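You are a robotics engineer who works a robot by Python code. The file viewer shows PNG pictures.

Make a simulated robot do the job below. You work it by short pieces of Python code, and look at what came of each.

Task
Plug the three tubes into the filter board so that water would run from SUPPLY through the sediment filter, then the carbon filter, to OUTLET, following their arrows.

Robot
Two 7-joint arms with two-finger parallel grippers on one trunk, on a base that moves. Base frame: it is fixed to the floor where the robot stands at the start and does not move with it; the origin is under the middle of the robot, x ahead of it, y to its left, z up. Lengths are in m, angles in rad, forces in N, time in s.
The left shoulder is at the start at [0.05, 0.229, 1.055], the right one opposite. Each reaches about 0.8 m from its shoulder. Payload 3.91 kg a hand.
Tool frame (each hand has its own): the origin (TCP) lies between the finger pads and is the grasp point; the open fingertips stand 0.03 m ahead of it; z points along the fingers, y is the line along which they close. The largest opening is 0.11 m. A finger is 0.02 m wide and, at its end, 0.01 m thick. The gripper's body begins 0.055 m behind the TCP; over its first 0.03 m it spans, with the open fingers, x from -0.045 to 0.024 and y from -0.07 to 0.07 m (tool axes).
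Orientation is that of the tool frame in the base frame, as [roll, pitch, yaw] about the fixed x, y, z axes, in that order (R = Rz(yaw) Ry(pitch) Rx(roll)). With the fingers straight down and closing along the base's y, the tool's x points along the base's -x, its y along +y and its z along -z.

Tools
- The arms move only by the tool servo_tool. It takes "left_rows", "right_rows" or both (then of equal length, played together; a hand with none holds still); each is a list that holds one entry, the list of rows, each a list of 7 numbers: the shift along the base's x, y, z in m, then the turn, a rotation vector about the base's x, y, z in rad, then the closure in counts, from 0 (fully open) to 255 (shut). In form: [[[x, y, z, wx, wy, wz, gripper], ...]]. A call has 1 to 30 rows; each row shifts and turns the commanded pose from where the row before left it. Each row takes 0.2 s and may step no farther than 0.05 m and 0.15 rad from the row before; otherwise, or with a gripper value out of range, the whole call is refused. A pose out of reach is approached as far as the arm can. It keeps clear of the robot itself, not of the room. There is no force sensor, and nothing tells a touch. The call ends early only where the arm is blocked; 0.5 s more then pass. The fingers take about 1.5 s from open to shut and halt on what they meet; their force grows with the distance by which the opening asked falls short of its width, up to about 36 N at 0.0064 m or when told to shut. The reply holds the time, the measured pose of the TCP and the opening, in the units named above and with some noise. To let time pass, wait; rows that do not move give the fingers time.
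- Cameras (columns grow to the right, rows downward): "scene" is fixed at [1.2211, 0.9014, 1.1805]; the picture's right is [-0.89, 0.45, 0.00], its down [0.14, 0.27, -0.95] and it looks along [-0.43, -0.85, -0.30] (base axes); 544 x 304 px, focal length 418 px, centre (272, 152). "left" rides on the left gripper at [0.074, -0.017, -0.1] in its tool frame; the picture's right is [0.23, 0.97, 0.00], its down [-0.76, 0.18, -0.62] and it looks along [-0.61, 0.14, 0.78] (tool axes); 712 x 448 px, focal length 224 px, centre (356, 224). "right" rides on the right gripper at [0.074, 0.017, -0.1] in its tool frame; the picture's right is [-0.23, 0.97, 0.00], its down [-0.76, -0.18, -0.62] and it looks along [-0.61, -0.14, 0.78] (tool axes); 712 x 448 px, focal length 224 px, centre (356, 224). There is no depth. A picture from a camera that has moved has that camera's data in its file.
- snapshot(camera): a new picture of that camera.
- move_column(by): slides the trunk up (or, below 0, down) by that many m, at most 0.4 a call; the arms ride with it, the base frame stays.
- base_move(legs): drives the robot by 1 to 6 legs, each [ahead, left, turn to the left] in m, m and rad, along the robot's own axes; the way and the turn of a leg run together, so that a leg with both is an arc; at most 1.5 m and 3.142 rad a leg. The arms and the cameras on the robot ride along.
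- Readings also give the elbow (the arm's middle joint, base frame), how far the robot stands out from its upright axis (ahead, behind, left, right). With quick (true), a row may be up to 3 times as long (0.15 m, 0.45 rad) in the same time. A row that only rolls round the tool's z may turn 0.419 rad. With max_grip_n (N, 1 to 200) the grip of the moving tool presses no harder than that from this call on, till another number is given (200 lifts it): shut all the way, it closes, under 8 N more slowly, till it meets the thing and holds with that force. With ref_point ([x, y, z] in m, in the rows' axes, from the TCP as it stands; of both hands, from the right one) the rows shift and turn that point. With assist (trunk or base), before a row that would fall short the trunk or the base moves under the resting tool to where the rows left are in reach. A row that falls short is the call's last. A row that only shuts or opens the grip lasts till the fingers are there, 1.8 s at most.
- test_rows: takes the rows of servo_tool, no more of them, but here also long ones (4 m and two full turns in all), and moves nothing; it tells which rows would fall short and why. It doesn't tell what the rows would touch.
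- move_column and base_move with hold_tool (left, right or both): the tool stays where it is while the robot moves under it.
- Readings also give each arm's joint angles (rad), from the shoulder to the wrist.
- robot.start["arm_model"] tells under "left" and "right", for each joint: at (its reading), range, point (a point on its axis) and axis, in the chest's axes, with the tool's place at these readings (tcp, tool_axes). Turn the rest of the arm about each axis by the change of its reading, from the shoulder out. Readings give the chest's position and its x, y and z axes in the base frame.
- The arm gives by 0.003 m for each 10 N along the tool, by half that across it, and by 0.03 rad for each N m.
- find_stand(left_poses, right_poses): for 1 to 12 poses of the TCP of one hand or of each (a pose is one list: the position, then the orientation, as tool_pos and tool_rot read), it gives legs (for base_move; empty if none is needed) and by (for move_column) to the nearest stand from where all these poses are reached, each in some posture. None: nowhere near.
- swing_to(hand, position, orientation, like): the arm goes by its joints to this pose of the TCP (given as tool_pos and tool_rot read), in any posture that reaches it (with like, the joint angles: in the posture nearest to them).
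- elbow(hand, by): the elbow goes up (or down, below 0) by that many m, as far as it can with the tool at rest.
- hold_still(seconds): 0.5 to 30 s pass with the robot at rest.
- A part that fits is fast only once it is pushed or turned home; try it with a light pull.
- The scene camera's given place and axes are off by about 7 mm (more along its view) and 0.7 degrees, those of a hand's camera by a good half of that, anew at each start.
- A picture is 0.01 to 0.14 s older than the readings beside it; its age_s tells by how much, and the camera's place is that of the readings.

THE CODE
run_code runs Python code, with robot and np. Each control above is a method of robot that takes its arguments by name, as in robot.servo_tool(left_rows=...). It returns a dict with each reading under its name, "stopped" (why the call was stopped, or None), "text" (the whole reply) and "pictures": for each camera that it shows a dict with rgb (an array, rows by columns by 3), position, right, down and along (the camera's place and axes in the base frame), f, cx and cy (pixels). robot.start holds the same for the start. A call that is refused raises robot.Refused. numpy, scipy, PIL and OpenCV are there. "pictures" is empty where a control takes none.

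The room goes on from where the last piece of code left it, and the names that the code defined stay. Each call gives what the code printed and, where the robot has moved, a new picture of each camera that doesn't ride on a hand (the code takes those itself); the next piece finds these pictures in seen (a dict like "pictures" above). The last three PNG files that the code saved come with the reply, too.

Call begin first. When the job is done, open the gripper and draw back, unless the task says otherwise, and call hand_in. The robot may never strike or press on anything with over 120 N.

Request:
begin()

```text
The code runs in /workdir/runs/start0.
time: 0.0
left_tool_pos: [0.3995, 0.1216, 1.1083]
left_tool_rot: [3.141, 0.0, -3.14]
left_opening: 0.1102
left_joint angles: [1.953, 0.539, -1.267, 1.67, -1.157, 2.011, -1.864]
left_elbow: [0.3037, 0.3717, 1.1649]
right_tool_pos: [0.3727, -0.186, 1.1485]
right_tool_rot: [3.14, -0.001, 3.141]
right_opening: 0.1098
right_joint angles: [2.197, 0.731, -1.445, 1.707, -0.986, 2.011, -2.0]
right_elbow: [0.2449, -0.4213, 1.2013]
trunk travel left (down, up): [-0.275, 0.228]
robot x, y, heading: [0.0005, -0.0005, 0.004]
stands out: [0.444, 0.295, 0.439, 0.486]
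chest position: [0.0003, -0.0003, 1.0534]
chest axes: [[1.0, 0.0, 0.0], [0.0, 1.0, 0.0], [0.0, 0.0, 1.0]]
at 0 s; pictures: scene
```

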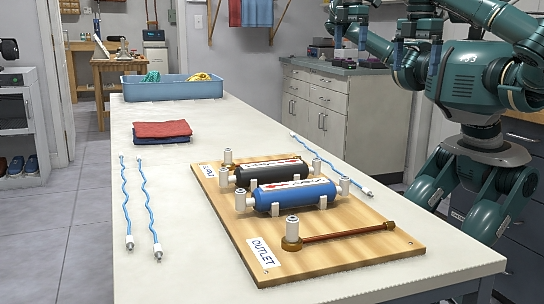

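```python
from PIL import Image
import cv2, json
print(robot.start.keys())
print(robot.start['arm_model'])
def save(p,name,scale=1):
    im=Image.fromarray(p['rgb'])
    if scale!=1: im=im.resize((int(im.width*scale),int(im.height*scale)),Image.LANCZOS)
    im.save(name)
def snap(c):
    r=robot.snapshot(camera=c)
    return r['pictures'][c]
pl=snap('left');pr=snap('right');ps=snap('scene')
print({k:v for k,v in pl.items() if k!='rgb'})
save(pl,'l.png',2);save(pr,'r.png',2);save(ps,'s.png',3)
```

```text
dict_keys(['stopped', 'text', 'time', 'left_tool_pos', 'left_tool_rot', 'left_opening', 'left_joint angles', 'left_elbow', 'right_tool_pos', 'right_tool_rot', 'right_opening', 'right_joint angles', 'right_elbow', 'trunk travel left (down, up)', 'robot x, y, heading', 'stands out', 'chest position', 'chest axes', 'pictures', 'arm_model'])
{'left': {'at': [1.9525, 0.53878, -1.26746, 1.67063, -1.1575, 2.00992, -1.86331], 'range': [[-1.15192, 2.96706], [-0.40143, 2.56563], [-2.56563, 2.56563], [0.03491, 2.51327], [-2.86234, 2.86234], [-2.00713, 2.00713], [-3.00197, 3.00197]], 'point': [[0.05, 0.1646, 0.0], [0.05, 0.229, 0.0], [0.1241, 0.2767, 0.0297], [0.3038, 0.3717, 0.1083], [0.3455, 0.2971, 0.1564], [0.399, 0.1204, 0.2432], [0.399, 0.1204, 0.1882]], 'axis': [[0.0, -1.0, 0.0], [-0.3725, 0.0, 0.9281], [-0.7966, -0.513, -0.3197], [0.4977, -0.2564, -0.8286], [-0.2621, 0.8662, -0.4254], [0.9571, 0.2898, 0.0005], [-0.0005, 0.0001, 1.0]], 'slides': [False, False, False, False, False, False, False], 'tcp': [0.3991, 0.1204, 0.0532], 'tool_axes': [[-1.0, -0.0015, -0.0005], [-0.0015, 1.0, -0.0001], [0.0005, -0.0001, -1.0]]}, 'right': {'at': [2.19667, 0.73112, -1.44531, 1.7078, -0.98681, 2.00992, -2.00032], 'range': [[-1.15192, 2.96706], [-0.40143, 2.56563], [-2.56563, 2.56563], [0.03491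, 2.51327], [-2.86234, 2.86234], [-2.00713, 2.00713], [-3.00197, 3.00197]], 'point': [[0.05, -0.1646, 0.0], [0.05, -0.229, 0.0], [0.1061, -0.2911, 0.0406], [0.2463, -0.4212, 0.145], [0.2957, -0.3534, 0.1958], [0.3726, -0.1856, 0.2825], [0.3726, -0.1856, 0.2275]], 'axis': [[0.0, -1.0, 0.0], [0.5857, 0.0, -0.8105], [0.6034, -0.6677, 0.436], [-0.6489, -0.0932, 0.7552], [0.3769, 0.8228, 0.4253], [-0.9092, 0.4163, 0.0003], [-0.0002, 0.0003, -1.0]], 'slides': [False, False, False, False, False, False, False], 'tcp': [0.3726, -0.1855, 0.0925], 'tool_axes': [[-1.0, -0.0001, 0.0002], [-0.0001, 1.0, 0.0003], [-0.0002, 0.0003, -1.0]]}}
{'position': array([0.3252, 0.1023, 1.2084]), 'right': array([-2.293e-01,  9.734e-01, -5.000e-04]), 'down': array([0.7606, 0.1795, 0.6239]), 'along': array([ 0.6073,  0.1426, -0.7816]), 'f': 224.5, 'cx': 356.0, 'cy': 224.0, 'age_s': 0.132}
at 0 s; pictures: l.png, r.png, s.png
```

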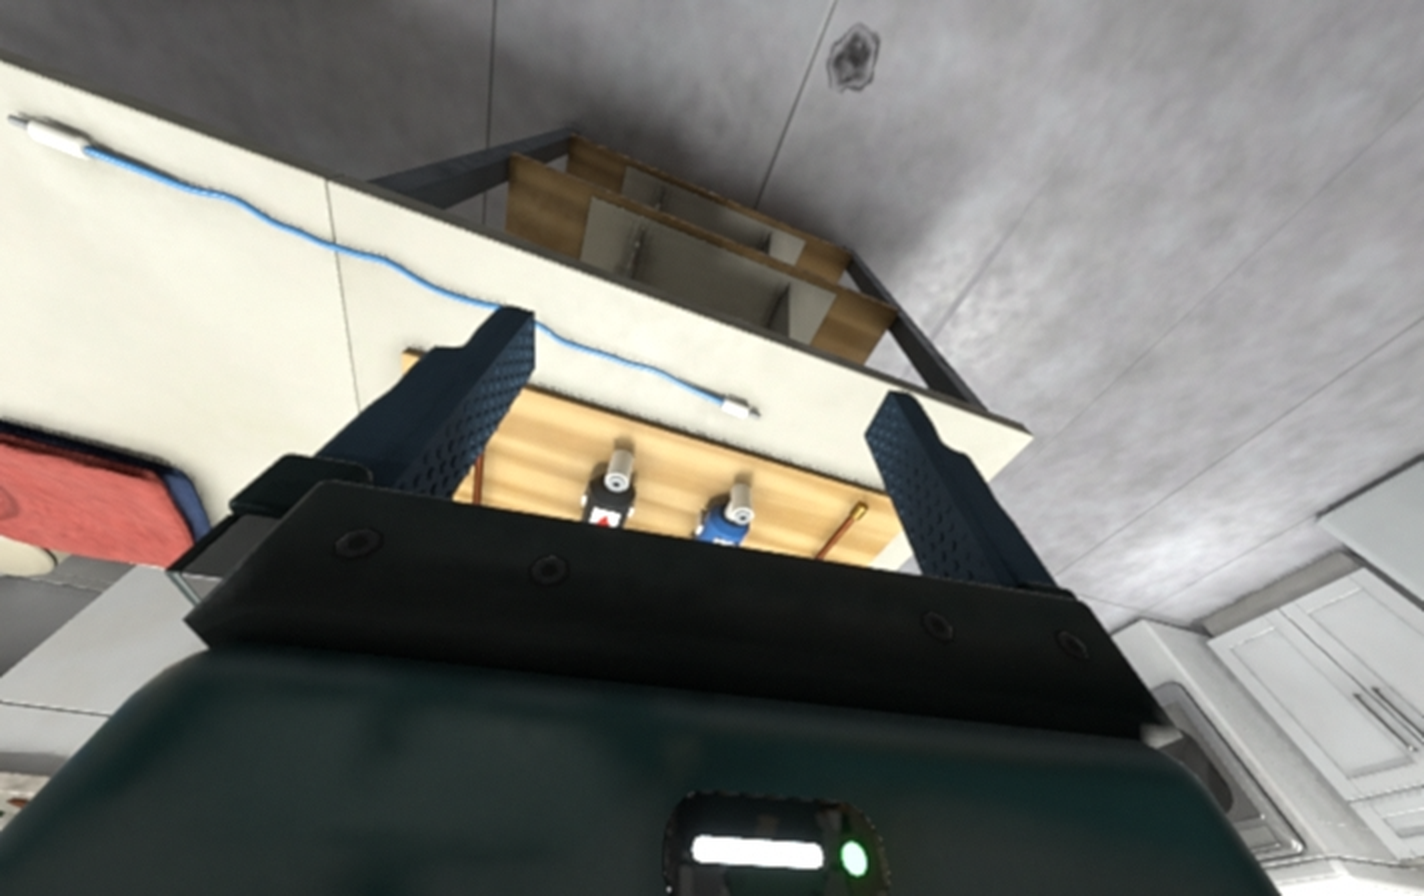

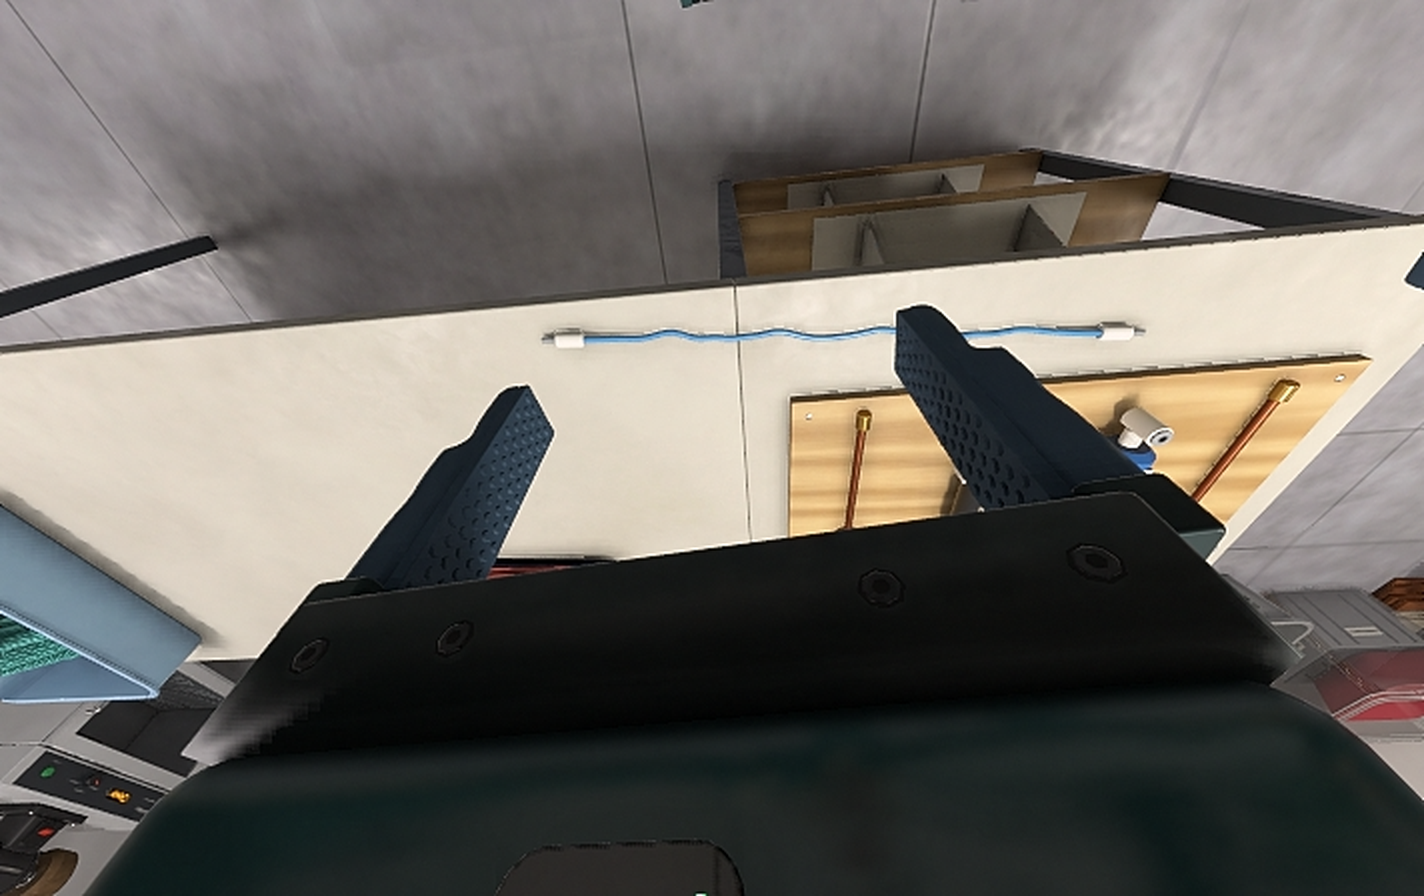

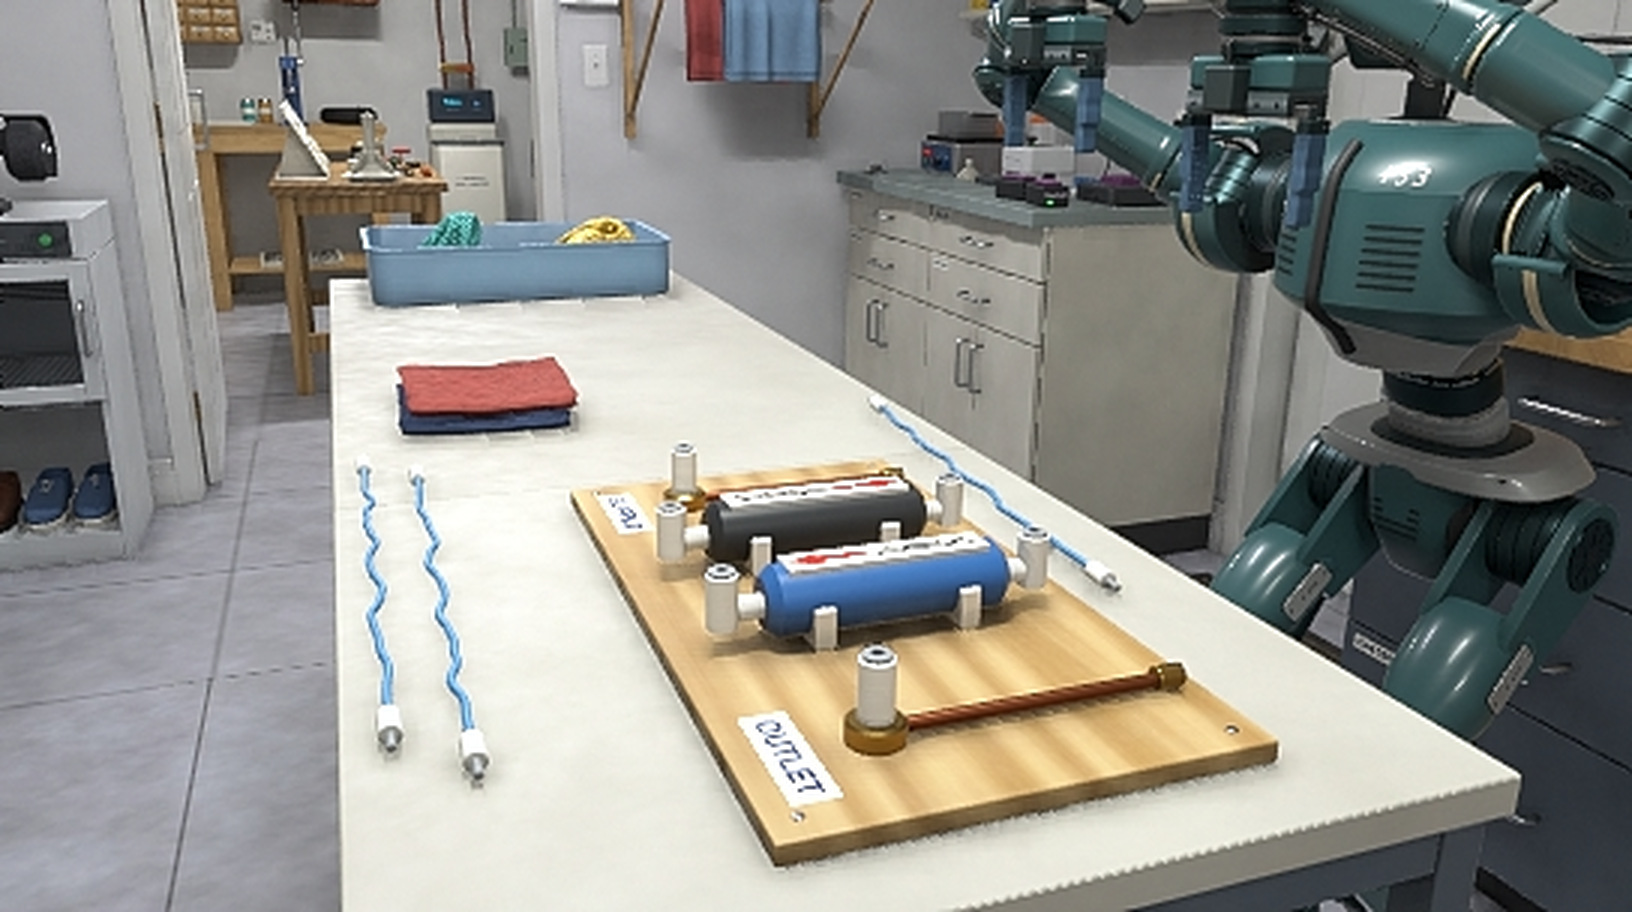

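```python
from scipy.spatial.transform import Rotation as Ro
np.set_printoptions(precision=4,suppress=True,linewidth=160)
def ray(p,u,v):
    d=np.array(p['along'])+np.array(p['right'])*(u-p['cx'])/p['f']+np.array(p['down'])*(v-p['cy'])/p['f']
    return np.array(p['position']),d/np.linalg.norm(d)
def tri(obs):
    A=np.zeros((3,3));b=np.zeros(3)
    rs=[ray(*o) for o in obs]
    for o,d in rs:
        M=np.eye(3)-np.outer(d,d);A+=M;b+=M@o
    X=np.linalg.solve(A,b)
    return X,np.array([np.linalg.norm(np.cross(X-o,d)) for o,d in rs])
def onz(p,u,v,z):
    o,d=ray(p,u,v);return o+d*(z-o[2])/d[2]
def proj(p,X):
    d=np.array(X)-p['position'];z=d@p['along']
    return np.array([p['cx']+p['f']*(d@p['right'])/z,p['cy']+p['f']*(d@p['down'])/z])
print(tri([(pl,57/2,138/2),(pr,569/2,340/2),(ps,877/3,402/3)]))
print(tri([(pl,735/2,407/2),(pr,1116/2,331/2),(ps,1099/3,572/3)]))
print('blue near port',tri([(pl,741/2,514/2),(pr,1161/2,437/2),(ps,1034/3,533/3)]))
print('black near port',tri([(pl,617/2,481/2),(ps,950/3,479/3)]))
print('corner',tri([(pl,1031/2,433/2),(ps,1519/3,776/3)]))
print(robot.start['text'])
```

```text
(array([ 0.4771, -0.3845,  0.7794]), array([0.0084, 0.0098, 0.0076]))
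(array([0.5938, 0.1917, 0.7938]), array([0.0074, 0.013 , 0.0146]))
blue near port (array([0.6938, 0.2263, 0.8566]), array([0.0077, 0.0112, 0.0086]))
black near port (array([0.6766, 0.0762, 0.8478]), array([0.0023, 0.0023]))
corner (array([0.5526, 0.5234, 0.785 ]), array([0.0148, 0.0148]))
time: 0.0
left_tool_pos: [0.3995, 0.1216, 1.1083]
left_tool_rot: [3.141, 0.0, -3.14]
left_opening: 0.1102
left_joint angles: [1.953, 0.539, -1.267, 1.67, -1.157, 2.011, -1.864]
left_elbow: [0.3037, 0.3717, 1.1649]
right_tool_pos: [0.3727, -0.186, 1.1485]
right_tool_rot: [3.14, -0.001, 3.141]
right_opening: 0.1098
right_joint angles: [2.197, 0.731, -1.445, 1.707, -0.986, 2.011, -2.0]
right_elbow: [0.2449, -0.4213, 1.2013]
trunk travel left (down, up): [-0.275, 0.228]
robot x, y, heading: [0.0005, -0.0005, 0.004]
stands out: [0.444, 0.295, 0.439, 0.486]
chest position: [0.0003, -0.0003, 1.0534]
chest axes: [[1.0, 0.0, 0.0], [0.0, 1.0, 0.0], [0.0, 0.0, 1.0]]
at 0 s; pictures: none, as the robot has not moved
```

```python
print({k:v for k,v in ps.items() if k!='rgb'})
for n,(u,v,z) in dict(t2a=(388,722,.79),t2b=(363,464,.79),t3a=(472,748,.79),t3b=(416,473,.79),t1a=(1099,572,.79),t1b=(877,402,.79),
  far1=(342,900,.78),far2=(330,282,.78),near1=(1519,776,.78),near2=(672,270,.78),end=(1000,890,.78),
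  b1=(778,850,.795),b2=(1277,742,.795),b3=(571,492,.795),b4=(890,462,.795),
  outlet=(877,654,.85),supply=(684,447,.85),bluefar=(722,571,.85),bluenear=(1034,533,.85),blackfar=(670,507,.85),blacknear=(950,479,.85),
  cloth=(490,410,.8)).items():
    print(n,onz(ps,u/3,v/3,z))
im=Image.fromarray(ps['rgb']).crop((180,130,440,300)).resize((1560,1020),Image.BICUBIC);im.save('s.png')
```

```text
{'position': array([1.2211, 0.9014, 1.1805]), 'right': array([-0.892,  0.452,  0.   ]), 'down': array([ 0.1365,  0.2694, -0.9533]), 'along': array([-0.4309, -0.8503, -0.302 ]), 'f': 417.6, 'cx': 272.0, 'cy': 152.0, 'age_s': 0.119}
t2a [1.1459 0.1679 0.79  ]
t2b [ 1.0849 -0.3813  0.79  ]
t3a [1.1063 0.2223 0.79  ]
t3b [ 1.0422 -0.3273  0.79  ]
t1a [0.601  0.1777 0.79  ]
t1b [ 0.5024 -0.3557  0.79  ]
far1 [1.1929 0.3219 0.78  ]
far2 [ 0.9759 -1.609   0.78  ]
near1 [0.5628 0.5139 0.78  ]
near2 [ 0.351  -1.4503  0.78  ]
end [0.8951 0.4639 0.78  ]
b1 [0.9899 0.4022 0.795 ]
b2 [0.681  0.4396 0.795 ]
b3 [ 0.9255 -0.1881  0.795 ]
b4 [ 0.6138 -0.1326  0.795 ]
outlet [0.8905 0.3277 0.85  ]
supply [ 0.8427 -0.1062  0.85  ]
bluefar [0.9229 0.1721 0.85  ]
bluenear [0.6916 0.2093 0.85  ]
blackfar [0.9094 0.0364 0.85  ]
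blacknear [0.6793 0.077  0.85  ]
cloth [ 0.9307 -0.4921  0.8   ]
at 0 s; pictures: s.png
```

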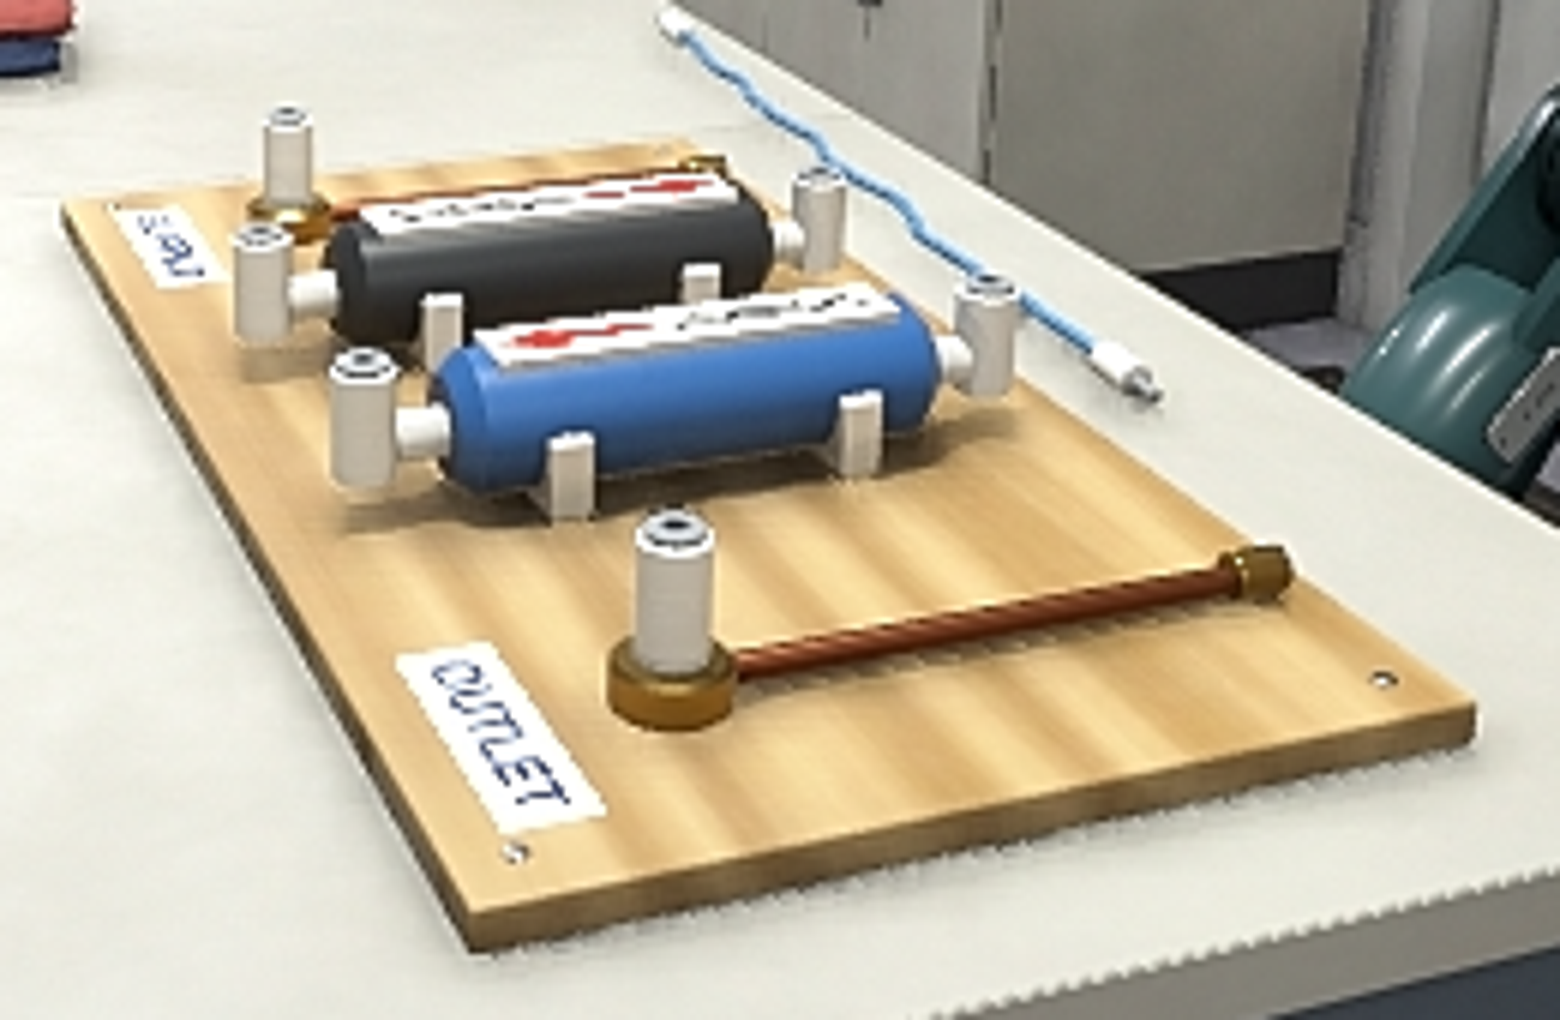

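```python
S=dict(robot.start)
GR={'left':0,'right':0}
def upd(r):
    for k,v in r.items():
        if k!='pictures': S[k]=v
    return r
def pos(h): return np.array(S[h+'_tool_pos'])
def rot(h): return Ro.from_euler('xyz',S[h+'_tool_rot']).as_matrix()
def eul(R): return Ro.from_matrix(R).as_euler('xyz').tolist()
def snap(c):
    r=upd(robot.snapshot(camera=c))
    p=r['pictures'][c]
    for k in ('position','right','down','along'): p[k]=np.array(p[k])
    if c!='scene':
        p['tp']=pos(c);p['tR']=rot(c);p['op']=S[c+'_opening']
    p['cam']=c; p['base']=list(S['robot x, y, heading'])
    return p
def mkrows(h,P=None,R=None,g=None,step=0.03,astep=0.1,n=None,P0=None,R0=None):
    P0=pos(h) if P0 is None else P0; R0=rot(h) if R0 is None else R0
    d=np.zeros(3) if P is None else np.array(P)-P0
    w=np.zeros(3) if R is None else Ro.from_matrix(R@R0.T).as_rotvec()
    if n is None: n=int(max(1,np.ceil(np.linalg.norm(d)/step),np.ceil(np.linalg.norm(w)/astep)))
    g=GR[h] if g is None else g
    return [[*map(float,d/n),*map(float,w/n),g] for i in range(n)]
def play(h,rows,**kw):
    for i in range(0,len(rows),30):
        r=upd(robot.servo_tool(**{h+'_rows':[rows[i:i+30]]},**kw))
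        if r['stopped']:
            print('STOPPED',r['stopped']);break
    GR[h]=rows[-1][6]
    return r
def mv(h,P=None,R=None,g=None,step=0.03,astep=0.1,n=None,quiet=False,**kw):
    r=play(h,mkrows(h,P,R,g,step,astep,n),**kw)
    if not quiet:
        e=(pos(h)-P) if P is not None else None
        a=np.linalg.norm(Ro.from_matrix(R@rot(h).T).as_rotvec()) if R is not None else None
        print(h,'at',pos(h),'err',e,'aerr',None if a is None else round(a,4),'open',S[h+'_opening'])
    return r
def test(h,P=None,R=None):
    r=robot.test_rows(**{h+'_rows':[mkrows(h,P,R,step=0.05,astep=0.15)[:30]]});return r['text']
def Rz(a): return Ro.from_rotvec([0,0,a]).as_matrix()
def Ry(a): return Ro.from_rotvec([0,a,0]).as_matrix()
def Rx(a): return Ro.from_rotvec([a,0,0]).as_matrix()
RD=np.diag([-1.,1,-1])
def show(p,name,scale=2,box=None,flip=False):
    im=Image.fromarray(p['rgb'])
    if box: im=im.crop(box)
    im=im.resize((int(im.width*scale),int(im.height*scale)),Image.BICUBIC)
    if flip: im=im.rotate(180)
    im.save(name)
print(test('left',[0.64,0.14,1.03],RD))
r=mv('left',[0.64,0.14,1.03],RD)
print(r['text'])
p1=snap('left');show(p1,'l.png')
```

```text
left hand would fall short: row 6 (row 6: joint 4 at its end (1 is at the shoulder); short by 0.006 m and 0.0 rad; the last pose is in reach with the trunk moved by 0.05 m; with assist the robot looks for a place from which the rows are in reach)
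left at [0.6292 0.1385 1.0331] err [-0.0108 -0.0015  0.0031] aerr 0.0021 open 0.1102
time: 2.5
left_tool_pos: [0.6292, 0.1385, 1.0331]
left_tool_rot: [-3.141, -0.002, 3.142]
left_opening: 0.1102
left_joint angles: [1.861, -0.099, -1.698, 0.103, -1.384, 1.841, -2.932]
left_elbow: [0.3429, 0.1762, 1.1392]
left hand out of reach, approached as far as the arm can: row 9 (row 9: the arm is stretched; short by 0.009 m and 0.0 rad)
right_tool_pos: [0.3726, -0.1858, 1.1486]
right_tool_rot: [3.14, -0.001, 3.141]
right_opening: 0.1098
right_joint angles: [2.197, 0.73, -1.445, 1.705, -0.986, 2.012, -2.0]
right_elbow: [0.2449, -0.4213, 1.2013]
left joints allow a turn about the tool's z of: [0.175, -5.934]
trunk travel left (down, up): [-0.275, 0.228]
robot x, y, heading: [0.0005, -0.0005, 0.004]
stands out: [0.675, 0.295, 0.295, 0.486]
chest position: [0.0003, -0.0003, 1.0551]
chest axes: [[1.0, 0.0001, 0.0001], [-0.0001, 1.0, -0.0002], [-0.0001, 0.0002, 1.0]]
at 2 s; pictures: scene, l.png
```

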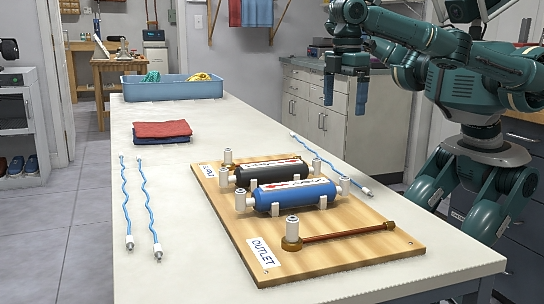

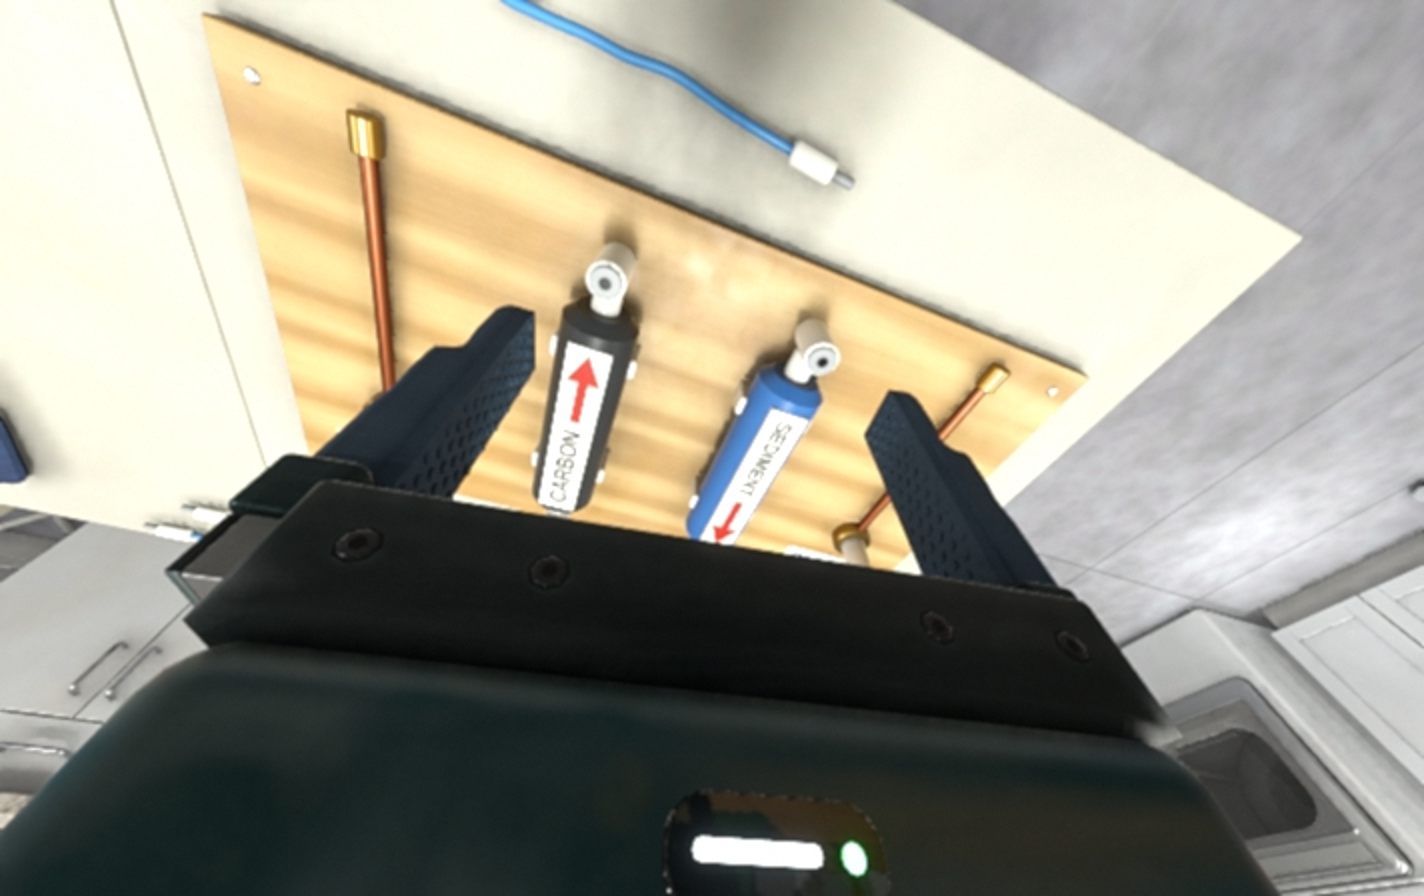

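```python
r=mv('left',[0.42,0.2,1.08],RD)
print(tri([(pl,1031/2,433/2),(p1,1300/2,238/2)]))
print(tri([(pl,741/2,514/2),(p1,822/2,361/2)]))
print(tri([(pl,617/2,481/2),(p1,605/2,283/2)]))
print(tri([(pl,735/2,407/2),(p1,813/2,163/2)]))
print(tri([(pl,405/2,350/2),(p1,204/2,14/2)]))
for p,u,v in [(p1,1300,238),(p1,890,0),(pl,0,62),(pl,330,180),(pr,0,352),(pr,735,286),(pr,1410,224)]:
    print(onz(p,u/2,v/2,0.78))
```

```text
left at [0.4234 0.2    1.0801] err [0.0034 0.     0.0001] aerr 0.0048 open 0.1102
(array([0.54  , 0.5275, 0.8004]), array([0.0031, 0.0031]))
(array([0.6751, 0.2192, 0.8665]), array([0.0019, 0.0019]))
(array([0.6575, 0.078 , 0.8652]), array([0.0009, 0.0009]))
(array([0.5758, 0.1865, 0.8091]), array([0.0004, 0.0004]))
(array([ 0.5854, -0.1435,  0.8117]), array([0.0024, 0.0024]))
[0.5396 0.5575 0.78  ]
[0.4942 0.2067 0.78  ]
[ 0.4283 -0.4035  0.78  ]
[ 0.4546 -0.1921  0.78  ]
[ 0.3418 -1.0109  0.78  ]
[ 0.4576 -0.1813  0.78  ]
[0.5453 0.456  0.78  ]
at 5 s; pictures: scene
```

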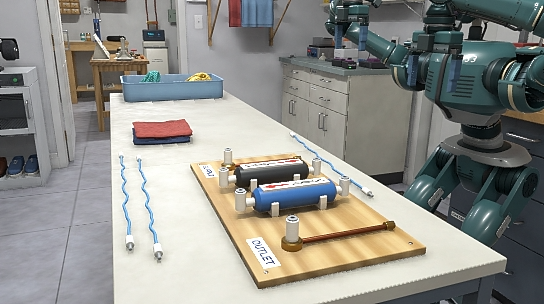

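```python
r=upd(robot.base_move(legs=[[0,0,-0.13],[0.12,0.0,0]]))
print(r['text'])
AM=robot.start['arm_model']
def fk(h,q,full=False):
    m=AM[h];R=np.eye(3);t=np.zeros(3);pts=[];axs=[]
    for i in range(7):
        ax=np.array(m['axis'][i]);ax/=np.linalg.norm(ax);p=np.array(m['point'][i])
        pts.append(R@p+t);axs.append(R@ax)
        Ri=Ro.from_rotvec(ax*(q[i]-m['at'][i])).as_matrix()
        t=t+R@(p-Ri@p);R=R@Ri
    P=R@np.array(m['tcp'])+t;Rt=R@np.array(m['tool_axes']).T
    return (P,Rt,np.array(pts),np.array(axs)) if full else (P,Rt)
def chest(): return np.array(S['chest position']),np.array(S['chest axes']).T
for h in ('left','right'):
    c,C=chest();P,R=fk(h,S[h+'_joint angles']);print(c+C@P-pos(h),Ro.from_matrix(C@R@rot(h).T).as_rotvec())
```

```text
time: 7.0
left_tool_pos: [0.5649, 0.1257, 1.0799]
left_tool_rot: [3.141, 0.001, 3.009]
left_opening: 0.1102
left_joint angles: [2.129, 0.764, -1.614, 1.705, -1.115, 1.848, -2.143]
left_elbow: [0.4252, 0.3789, 1.1761]
right_tool_pos: [0.4646, -0.2492, 1.1464]
right_tool_rot: [3.141, 0.002, 3.007]
right_opening: 0.1098
right_joint angles: [2.197, 0.73, -1.445, 1.705, -0.986, 2.011, -2.0]
right_elbow: [0.3087, -0.4644, 1.2004]
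trunk travel left (down, up): [-0.274, 0.229]
robot x, y, heading: [0.1181, -0.0175, -0.133]
stands out: [0.47, 0.295, 0.492, 0.486]
chest position: [0.1205, -0.016, 1.0553]
chest axes: [[0.9911, -0.1332, -0.0002], [0.1332, 0.9911, 0.0], [0.0002, 0.0, 1.0]]
[ 0.0008 -0.0014  0.0015] [-0.0019  0.0007  0.0004]
[ 0.0007 -0.0002  0.0019] [0.0008 0.0032 0.0001]
at 7 s; pictures: scene
```

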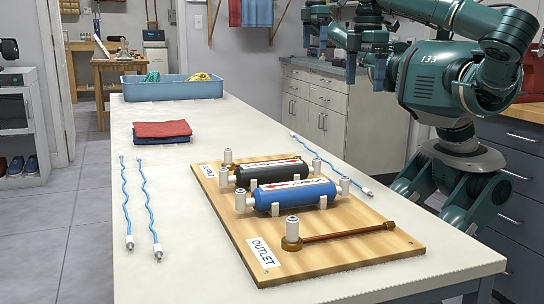

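```python
D=np.pi/180
def RT(psi,phi):
    psi*=D;phi*=D
    z=np.array([np.cos(phi)*np.cos(psi),np.cos(phi)*np.sin(psi),-np.sin(phi)])
    x=np.array([np.sin(phi)*np.cos(psi),np.sin(phi)*np.sin(psi),np.cos(phi)])
    return np.array([x,np.cross(z,x),z]).T
def ok(h,P=None,R=None):
    t=test(h,P,R)
    good='fall short' not in t or 'no row' in t
    return good,t
def safe(h,P=None,R=None,**kw):
    g,t=ok(h,P,R)
    if not g: print('SKIP',t);return False
    mv(h,P,R,**kw);return True
CAL=[]
print(ok('left',[0.68,0.15,0.98],RT(172,90)))
for P,psi,phi in [([0.68,0.15,0.98],172,90),([0.66,0.2,0.97],215,85),([0.70,0.2,0.98],262,75),([0.73,0.2,0.98],290,50),([0.68,0.2,0.97],310,30)]:
    if safe('left',P,RT(psi,phi)):
        robot.hold_still(seconds=0.5)
        CAL.append(snap('left'));print(S['left_joint angles'],S['left_elbow'])
def sheet(ps_,name,cols=2,scale=1):
    ims=[Image.fromarray(p['rgb']) for p in ps_]
    w,h=ims[0].size;rows=(len(ims)+cols-1)//cols
    sh=Image.new('RGB',(w*cols,h*rows))
    for i,im in enumerate(ims): sh.paste(im,((i%cols)*w,(i//cols)*h))
    if scale!=1: sh=sh.resize((int(sh.width*scale),int(sh.height*scale)),Image.BICUBIC)
    sh.save(name)
sheet(CAL,'l.png')
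```

```text
(True, 'every row is in reach')
left at [0.6793 0.1484 0.9802] err [-0.0007 -0.0016  0.0002] aerr 0.0061 open 0.1102
[1.904, 0.686, -1.726, 1.374, -1.326, 1.681, -2.47] [0.4609, 0.3528, 1.1333]
left at [0.6607 0.2002 0.9695] err [ 0.0007  0.0002 -0.0005] aerr 0.0069 open 0.1102
[1.908, 0.841, -1.747, 1.44, -1.278, 1.691, -1.791] [0.4365, 0.3936, 1.1241]
left at [0.7009 0.2009 0.9803] err [0.0009 0.0009 0.0003] aerr 0.0055 open 0.1102
[1.887, 0.815, -1.744, 1.23, -1.147, 1.595, -1.154] [0.4448, 0.3866, 1.1223]
left at [0.73   0.1989 0.9819] err [ 0.     -0.0011  0.0019] aerr 0.0034 open 0.1102
[1.806, 0.998, -1.689, 1.326, -0.97, 1.18, -0.834] [0.4111, 0.4258, 1.0911]
left at [0.6802 0.1999 0.969 ] err [ 0.0002 -0.0001 -0.001 ] aerr 0.0058 open 0.1102
[1.733, 1.365, -1.714, 1.873, -1.152, 0.572, -0.447] [0.3207, 0.4894, 1.0591]
at 19 s; pictures: scene, l.png
```

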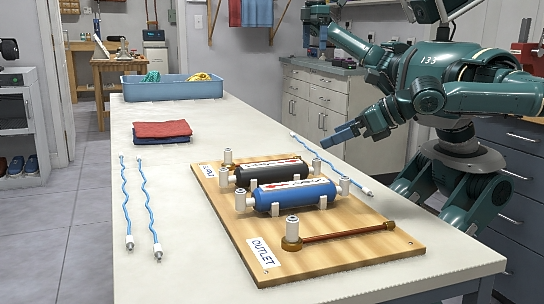

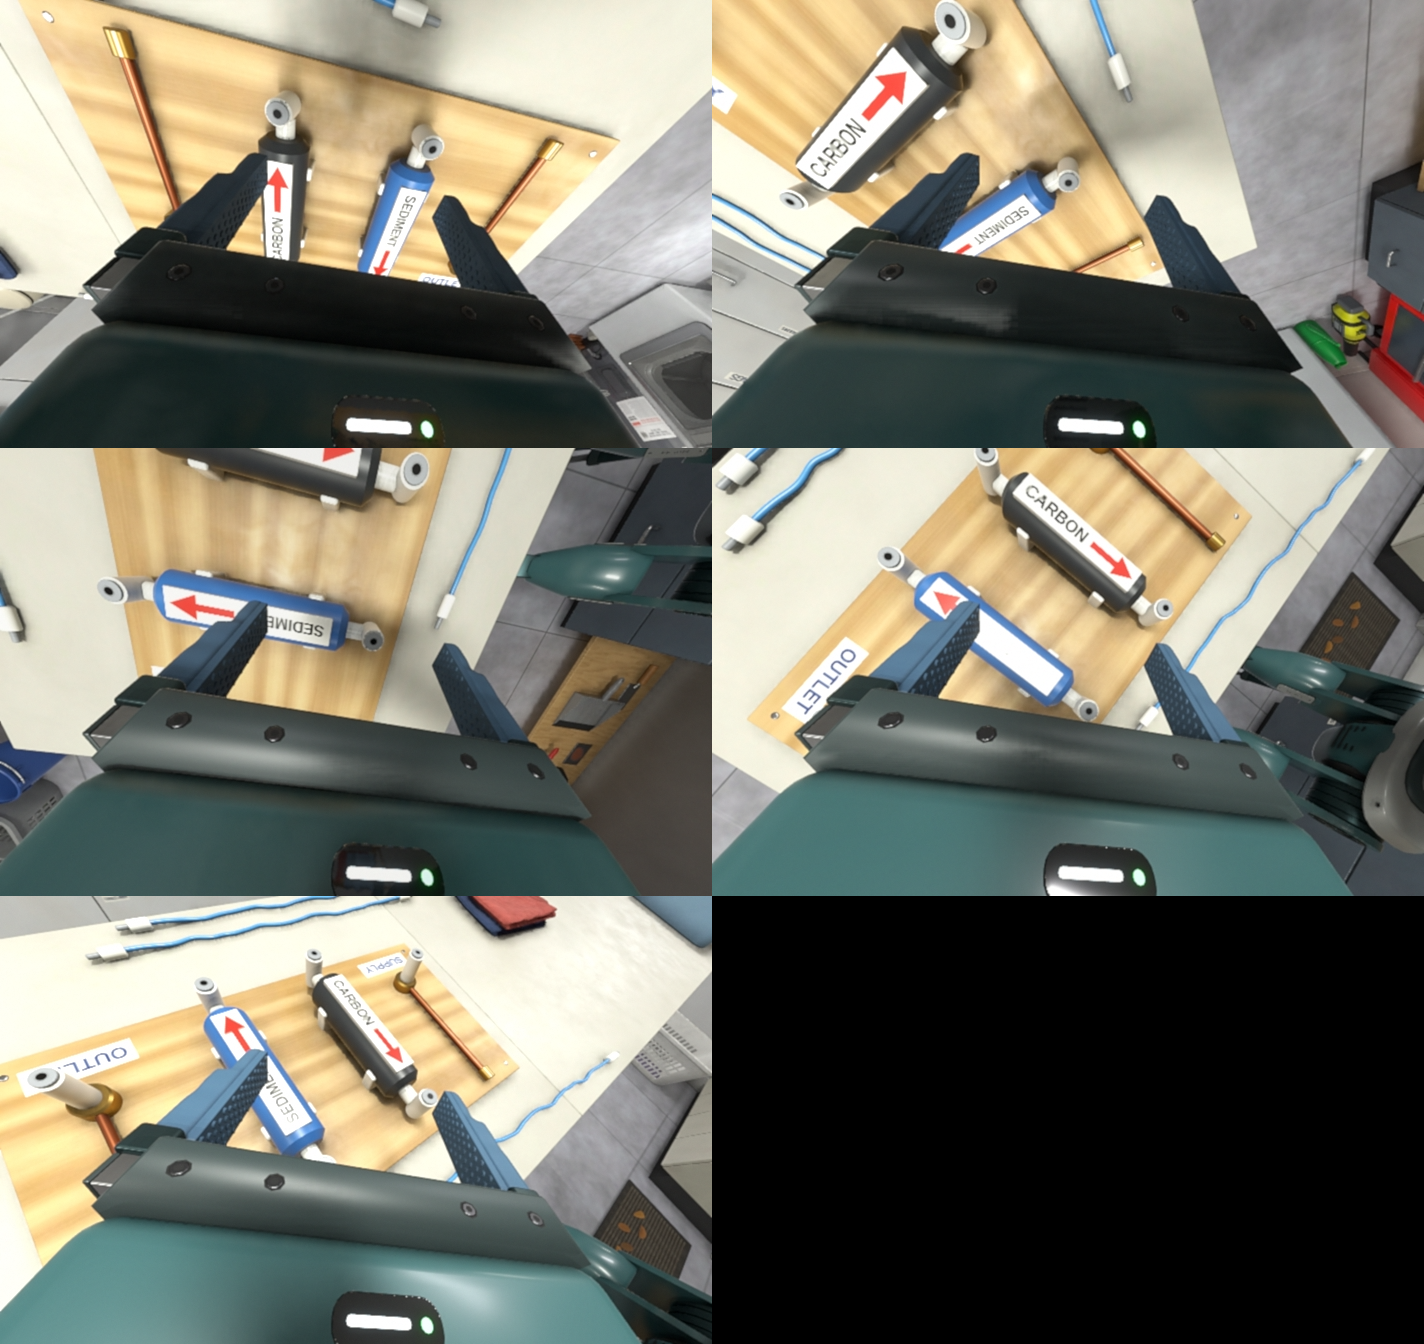

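```python
L=[]
for i in range(6):
    upd(robot.hold_still(seconds=0.5));L.append(list(S['left_tool_pos'])+list(S['left_tool_rot'])+list(S['robot x, y, heading'])+list(S['chest position']))
print(np.array(L).std(0))
for P,psi,phi in [([0.66,0.24,0.94],340,30),([0.76,0.30,0.95],325,25),([0.78,0.12,0.96],315,35),([0.66,0.08,0.94],315,35)]:
    if safe('left',P,RT(psi,phi)):
        robot.hold_still(seconds=0.5)
        CAL.append(snap('left'));print(S['left_joint angles'],S['left_elbow'])
safe('left',[0.6,0.33,1.03],RT(300,50))
sheet(CAL[5:],'l.png')
n0=len(CAL)
for P,psi,phi in [([0.66,-0.05,1.0],172,90),([0.68,0.03,0.98],130,85),([0.70,0.0,0.98],85,70),([0.72,-0.05,0.98],55,45),([0.66,-0.02,0.96],35,30),([0.72,-0.12,0.95],20,30),([0.63,0.04,0.95],10,35),([0.75,0.06,0.96],40,30)]:
    if safe('right',P,RT(psi,phi)):
        robot.hold_still(seconds=0.5)
        CAL.append(snap('right'));print(S['right_joint angles'],S['right_elbow'])
sheet(CAL[n0:],'r.png')
```

```text
[0. 0. 0. 0. 0. 0. 0. 0. 0. 0. 0. 0.]
left at [0.6593 0.2427 0.9391] err [-0.0007  0.0027 -0.0009] aerr 0.0058 open 0.1102
[1.693, 1.487, -1.777, 2.175, -2.346, 0.634, 0.883] [0.2866, 0.5068, 1.0562]
left at [0.7627 0.2996 0.95  ] err [ 0.0027 -0.0004  0.    ] aerr 0.0061 open 0.1102
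[1.587, 1.321, -1.669, 1.546, -0.979, 0.428, -0.646] [0.3338, 0.4819, 1.0535]
left at [0.7802 0.1189 0.9587] err [ 0.0002 -0.0011 -0.0013] aerr 0.0047 open 0.1102
[1.761, 0.918, -1.806, 1.517, -1.344, 0.541, -0.133] [0.4299, 0.4109, 1.0899]
left at [0.6587 0.0796 0.9421] err [-0.0013 -0.0004  0.0021] aerr 0.0043 open 0.1102
[1.836, 1.075, -1.902, 2.061, -2.012, 0.55, 0.621] [0.3926, 0.445, 1.0935]
left at [0.5998 0.3293 1.032 ] err [-0.0002 -0.0007  0.002 ] aerr 0.0074 open 0.1102
right at [ 0.6615 -0.0503  0.9996] err [ 0.0015 -0.0003 -0.0004] aerr 0.0053 open 0.1098
[1.925, -0.087, -1.77, 0.826, -1.157, 1.649, -2.25] [0.4311, -0.2393, 1.161]
SKIP right hand would fall short: row 5 (row 5: joint 2 at its end (1 is at the shoulder); short by 0.018 m and 0.14 rad; no clear posture reaches the last pose from here; it does with the base 0.1 m ahead and 0.0 to the left; it does with the tool turned by [0.332, -0.401, -0.052] rad about the base axes; with assist the robot looks for a place from which the rows are in reach)
right at [ 0.697  -0.0005  0.9821] err [-0.003  -0.0005  0.0021] aerr 0.0027 open 0.1098
[1.838, -0.143, -1.785, 0.632, -0.946, 1.412, -0.871] [0.4436, -0.2262, 1.1352]
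right at [ 0.7203 -0.0494  0.9793] err [ 0.0003  0.0006 -0.0007] aerr 0.0049 open 0.1098
[1.866, 0.286, -1.871, 1.267, -1.047, 0.689, -0.269] [0.4172, -0.3561, 1.1367]
right at [ 0.6586 -0.0194  0.9618] err [-0.0014  0.0006  0.0018] aerr 0.003 open 0.1098
[1.922, 0.347, -1.977, 1.806, -2.423, 0.571, 1.381] [0.4085, -0.3766, 1.15]
right at [ 0.7208 -0.1235  0.9496] err [ 0.0008 -0.0035 -0.0004] aerr 0.006 open 0.1098
[1.876, 0.468, -2.014, 1.7, -2.454, 0.618, 1.401] [0.3948, -0.4099, 1.1356]
right at [0.6313 0.0432 0.951 ] err [0.0013 0.0032 0.001 ] aerr 0.0044 open 0.1098
[1.899, -0.01, -1.866, 1.707, -2.295, 1.178, 1.702] [0.4348, -0.2682, 1.1497]
right at [0.7492 0.0578 0.9599] err [-0.0008 -0.0022 -0.0001] aerr 0.0031 open 0.1098
[1.834, 0.003, -2.0, 1.21, -1.895, 0.333, 0.84] [0.4406, -0.2727, 1.1293]
at 51 s; pictures: scene, l.png, r.png
```

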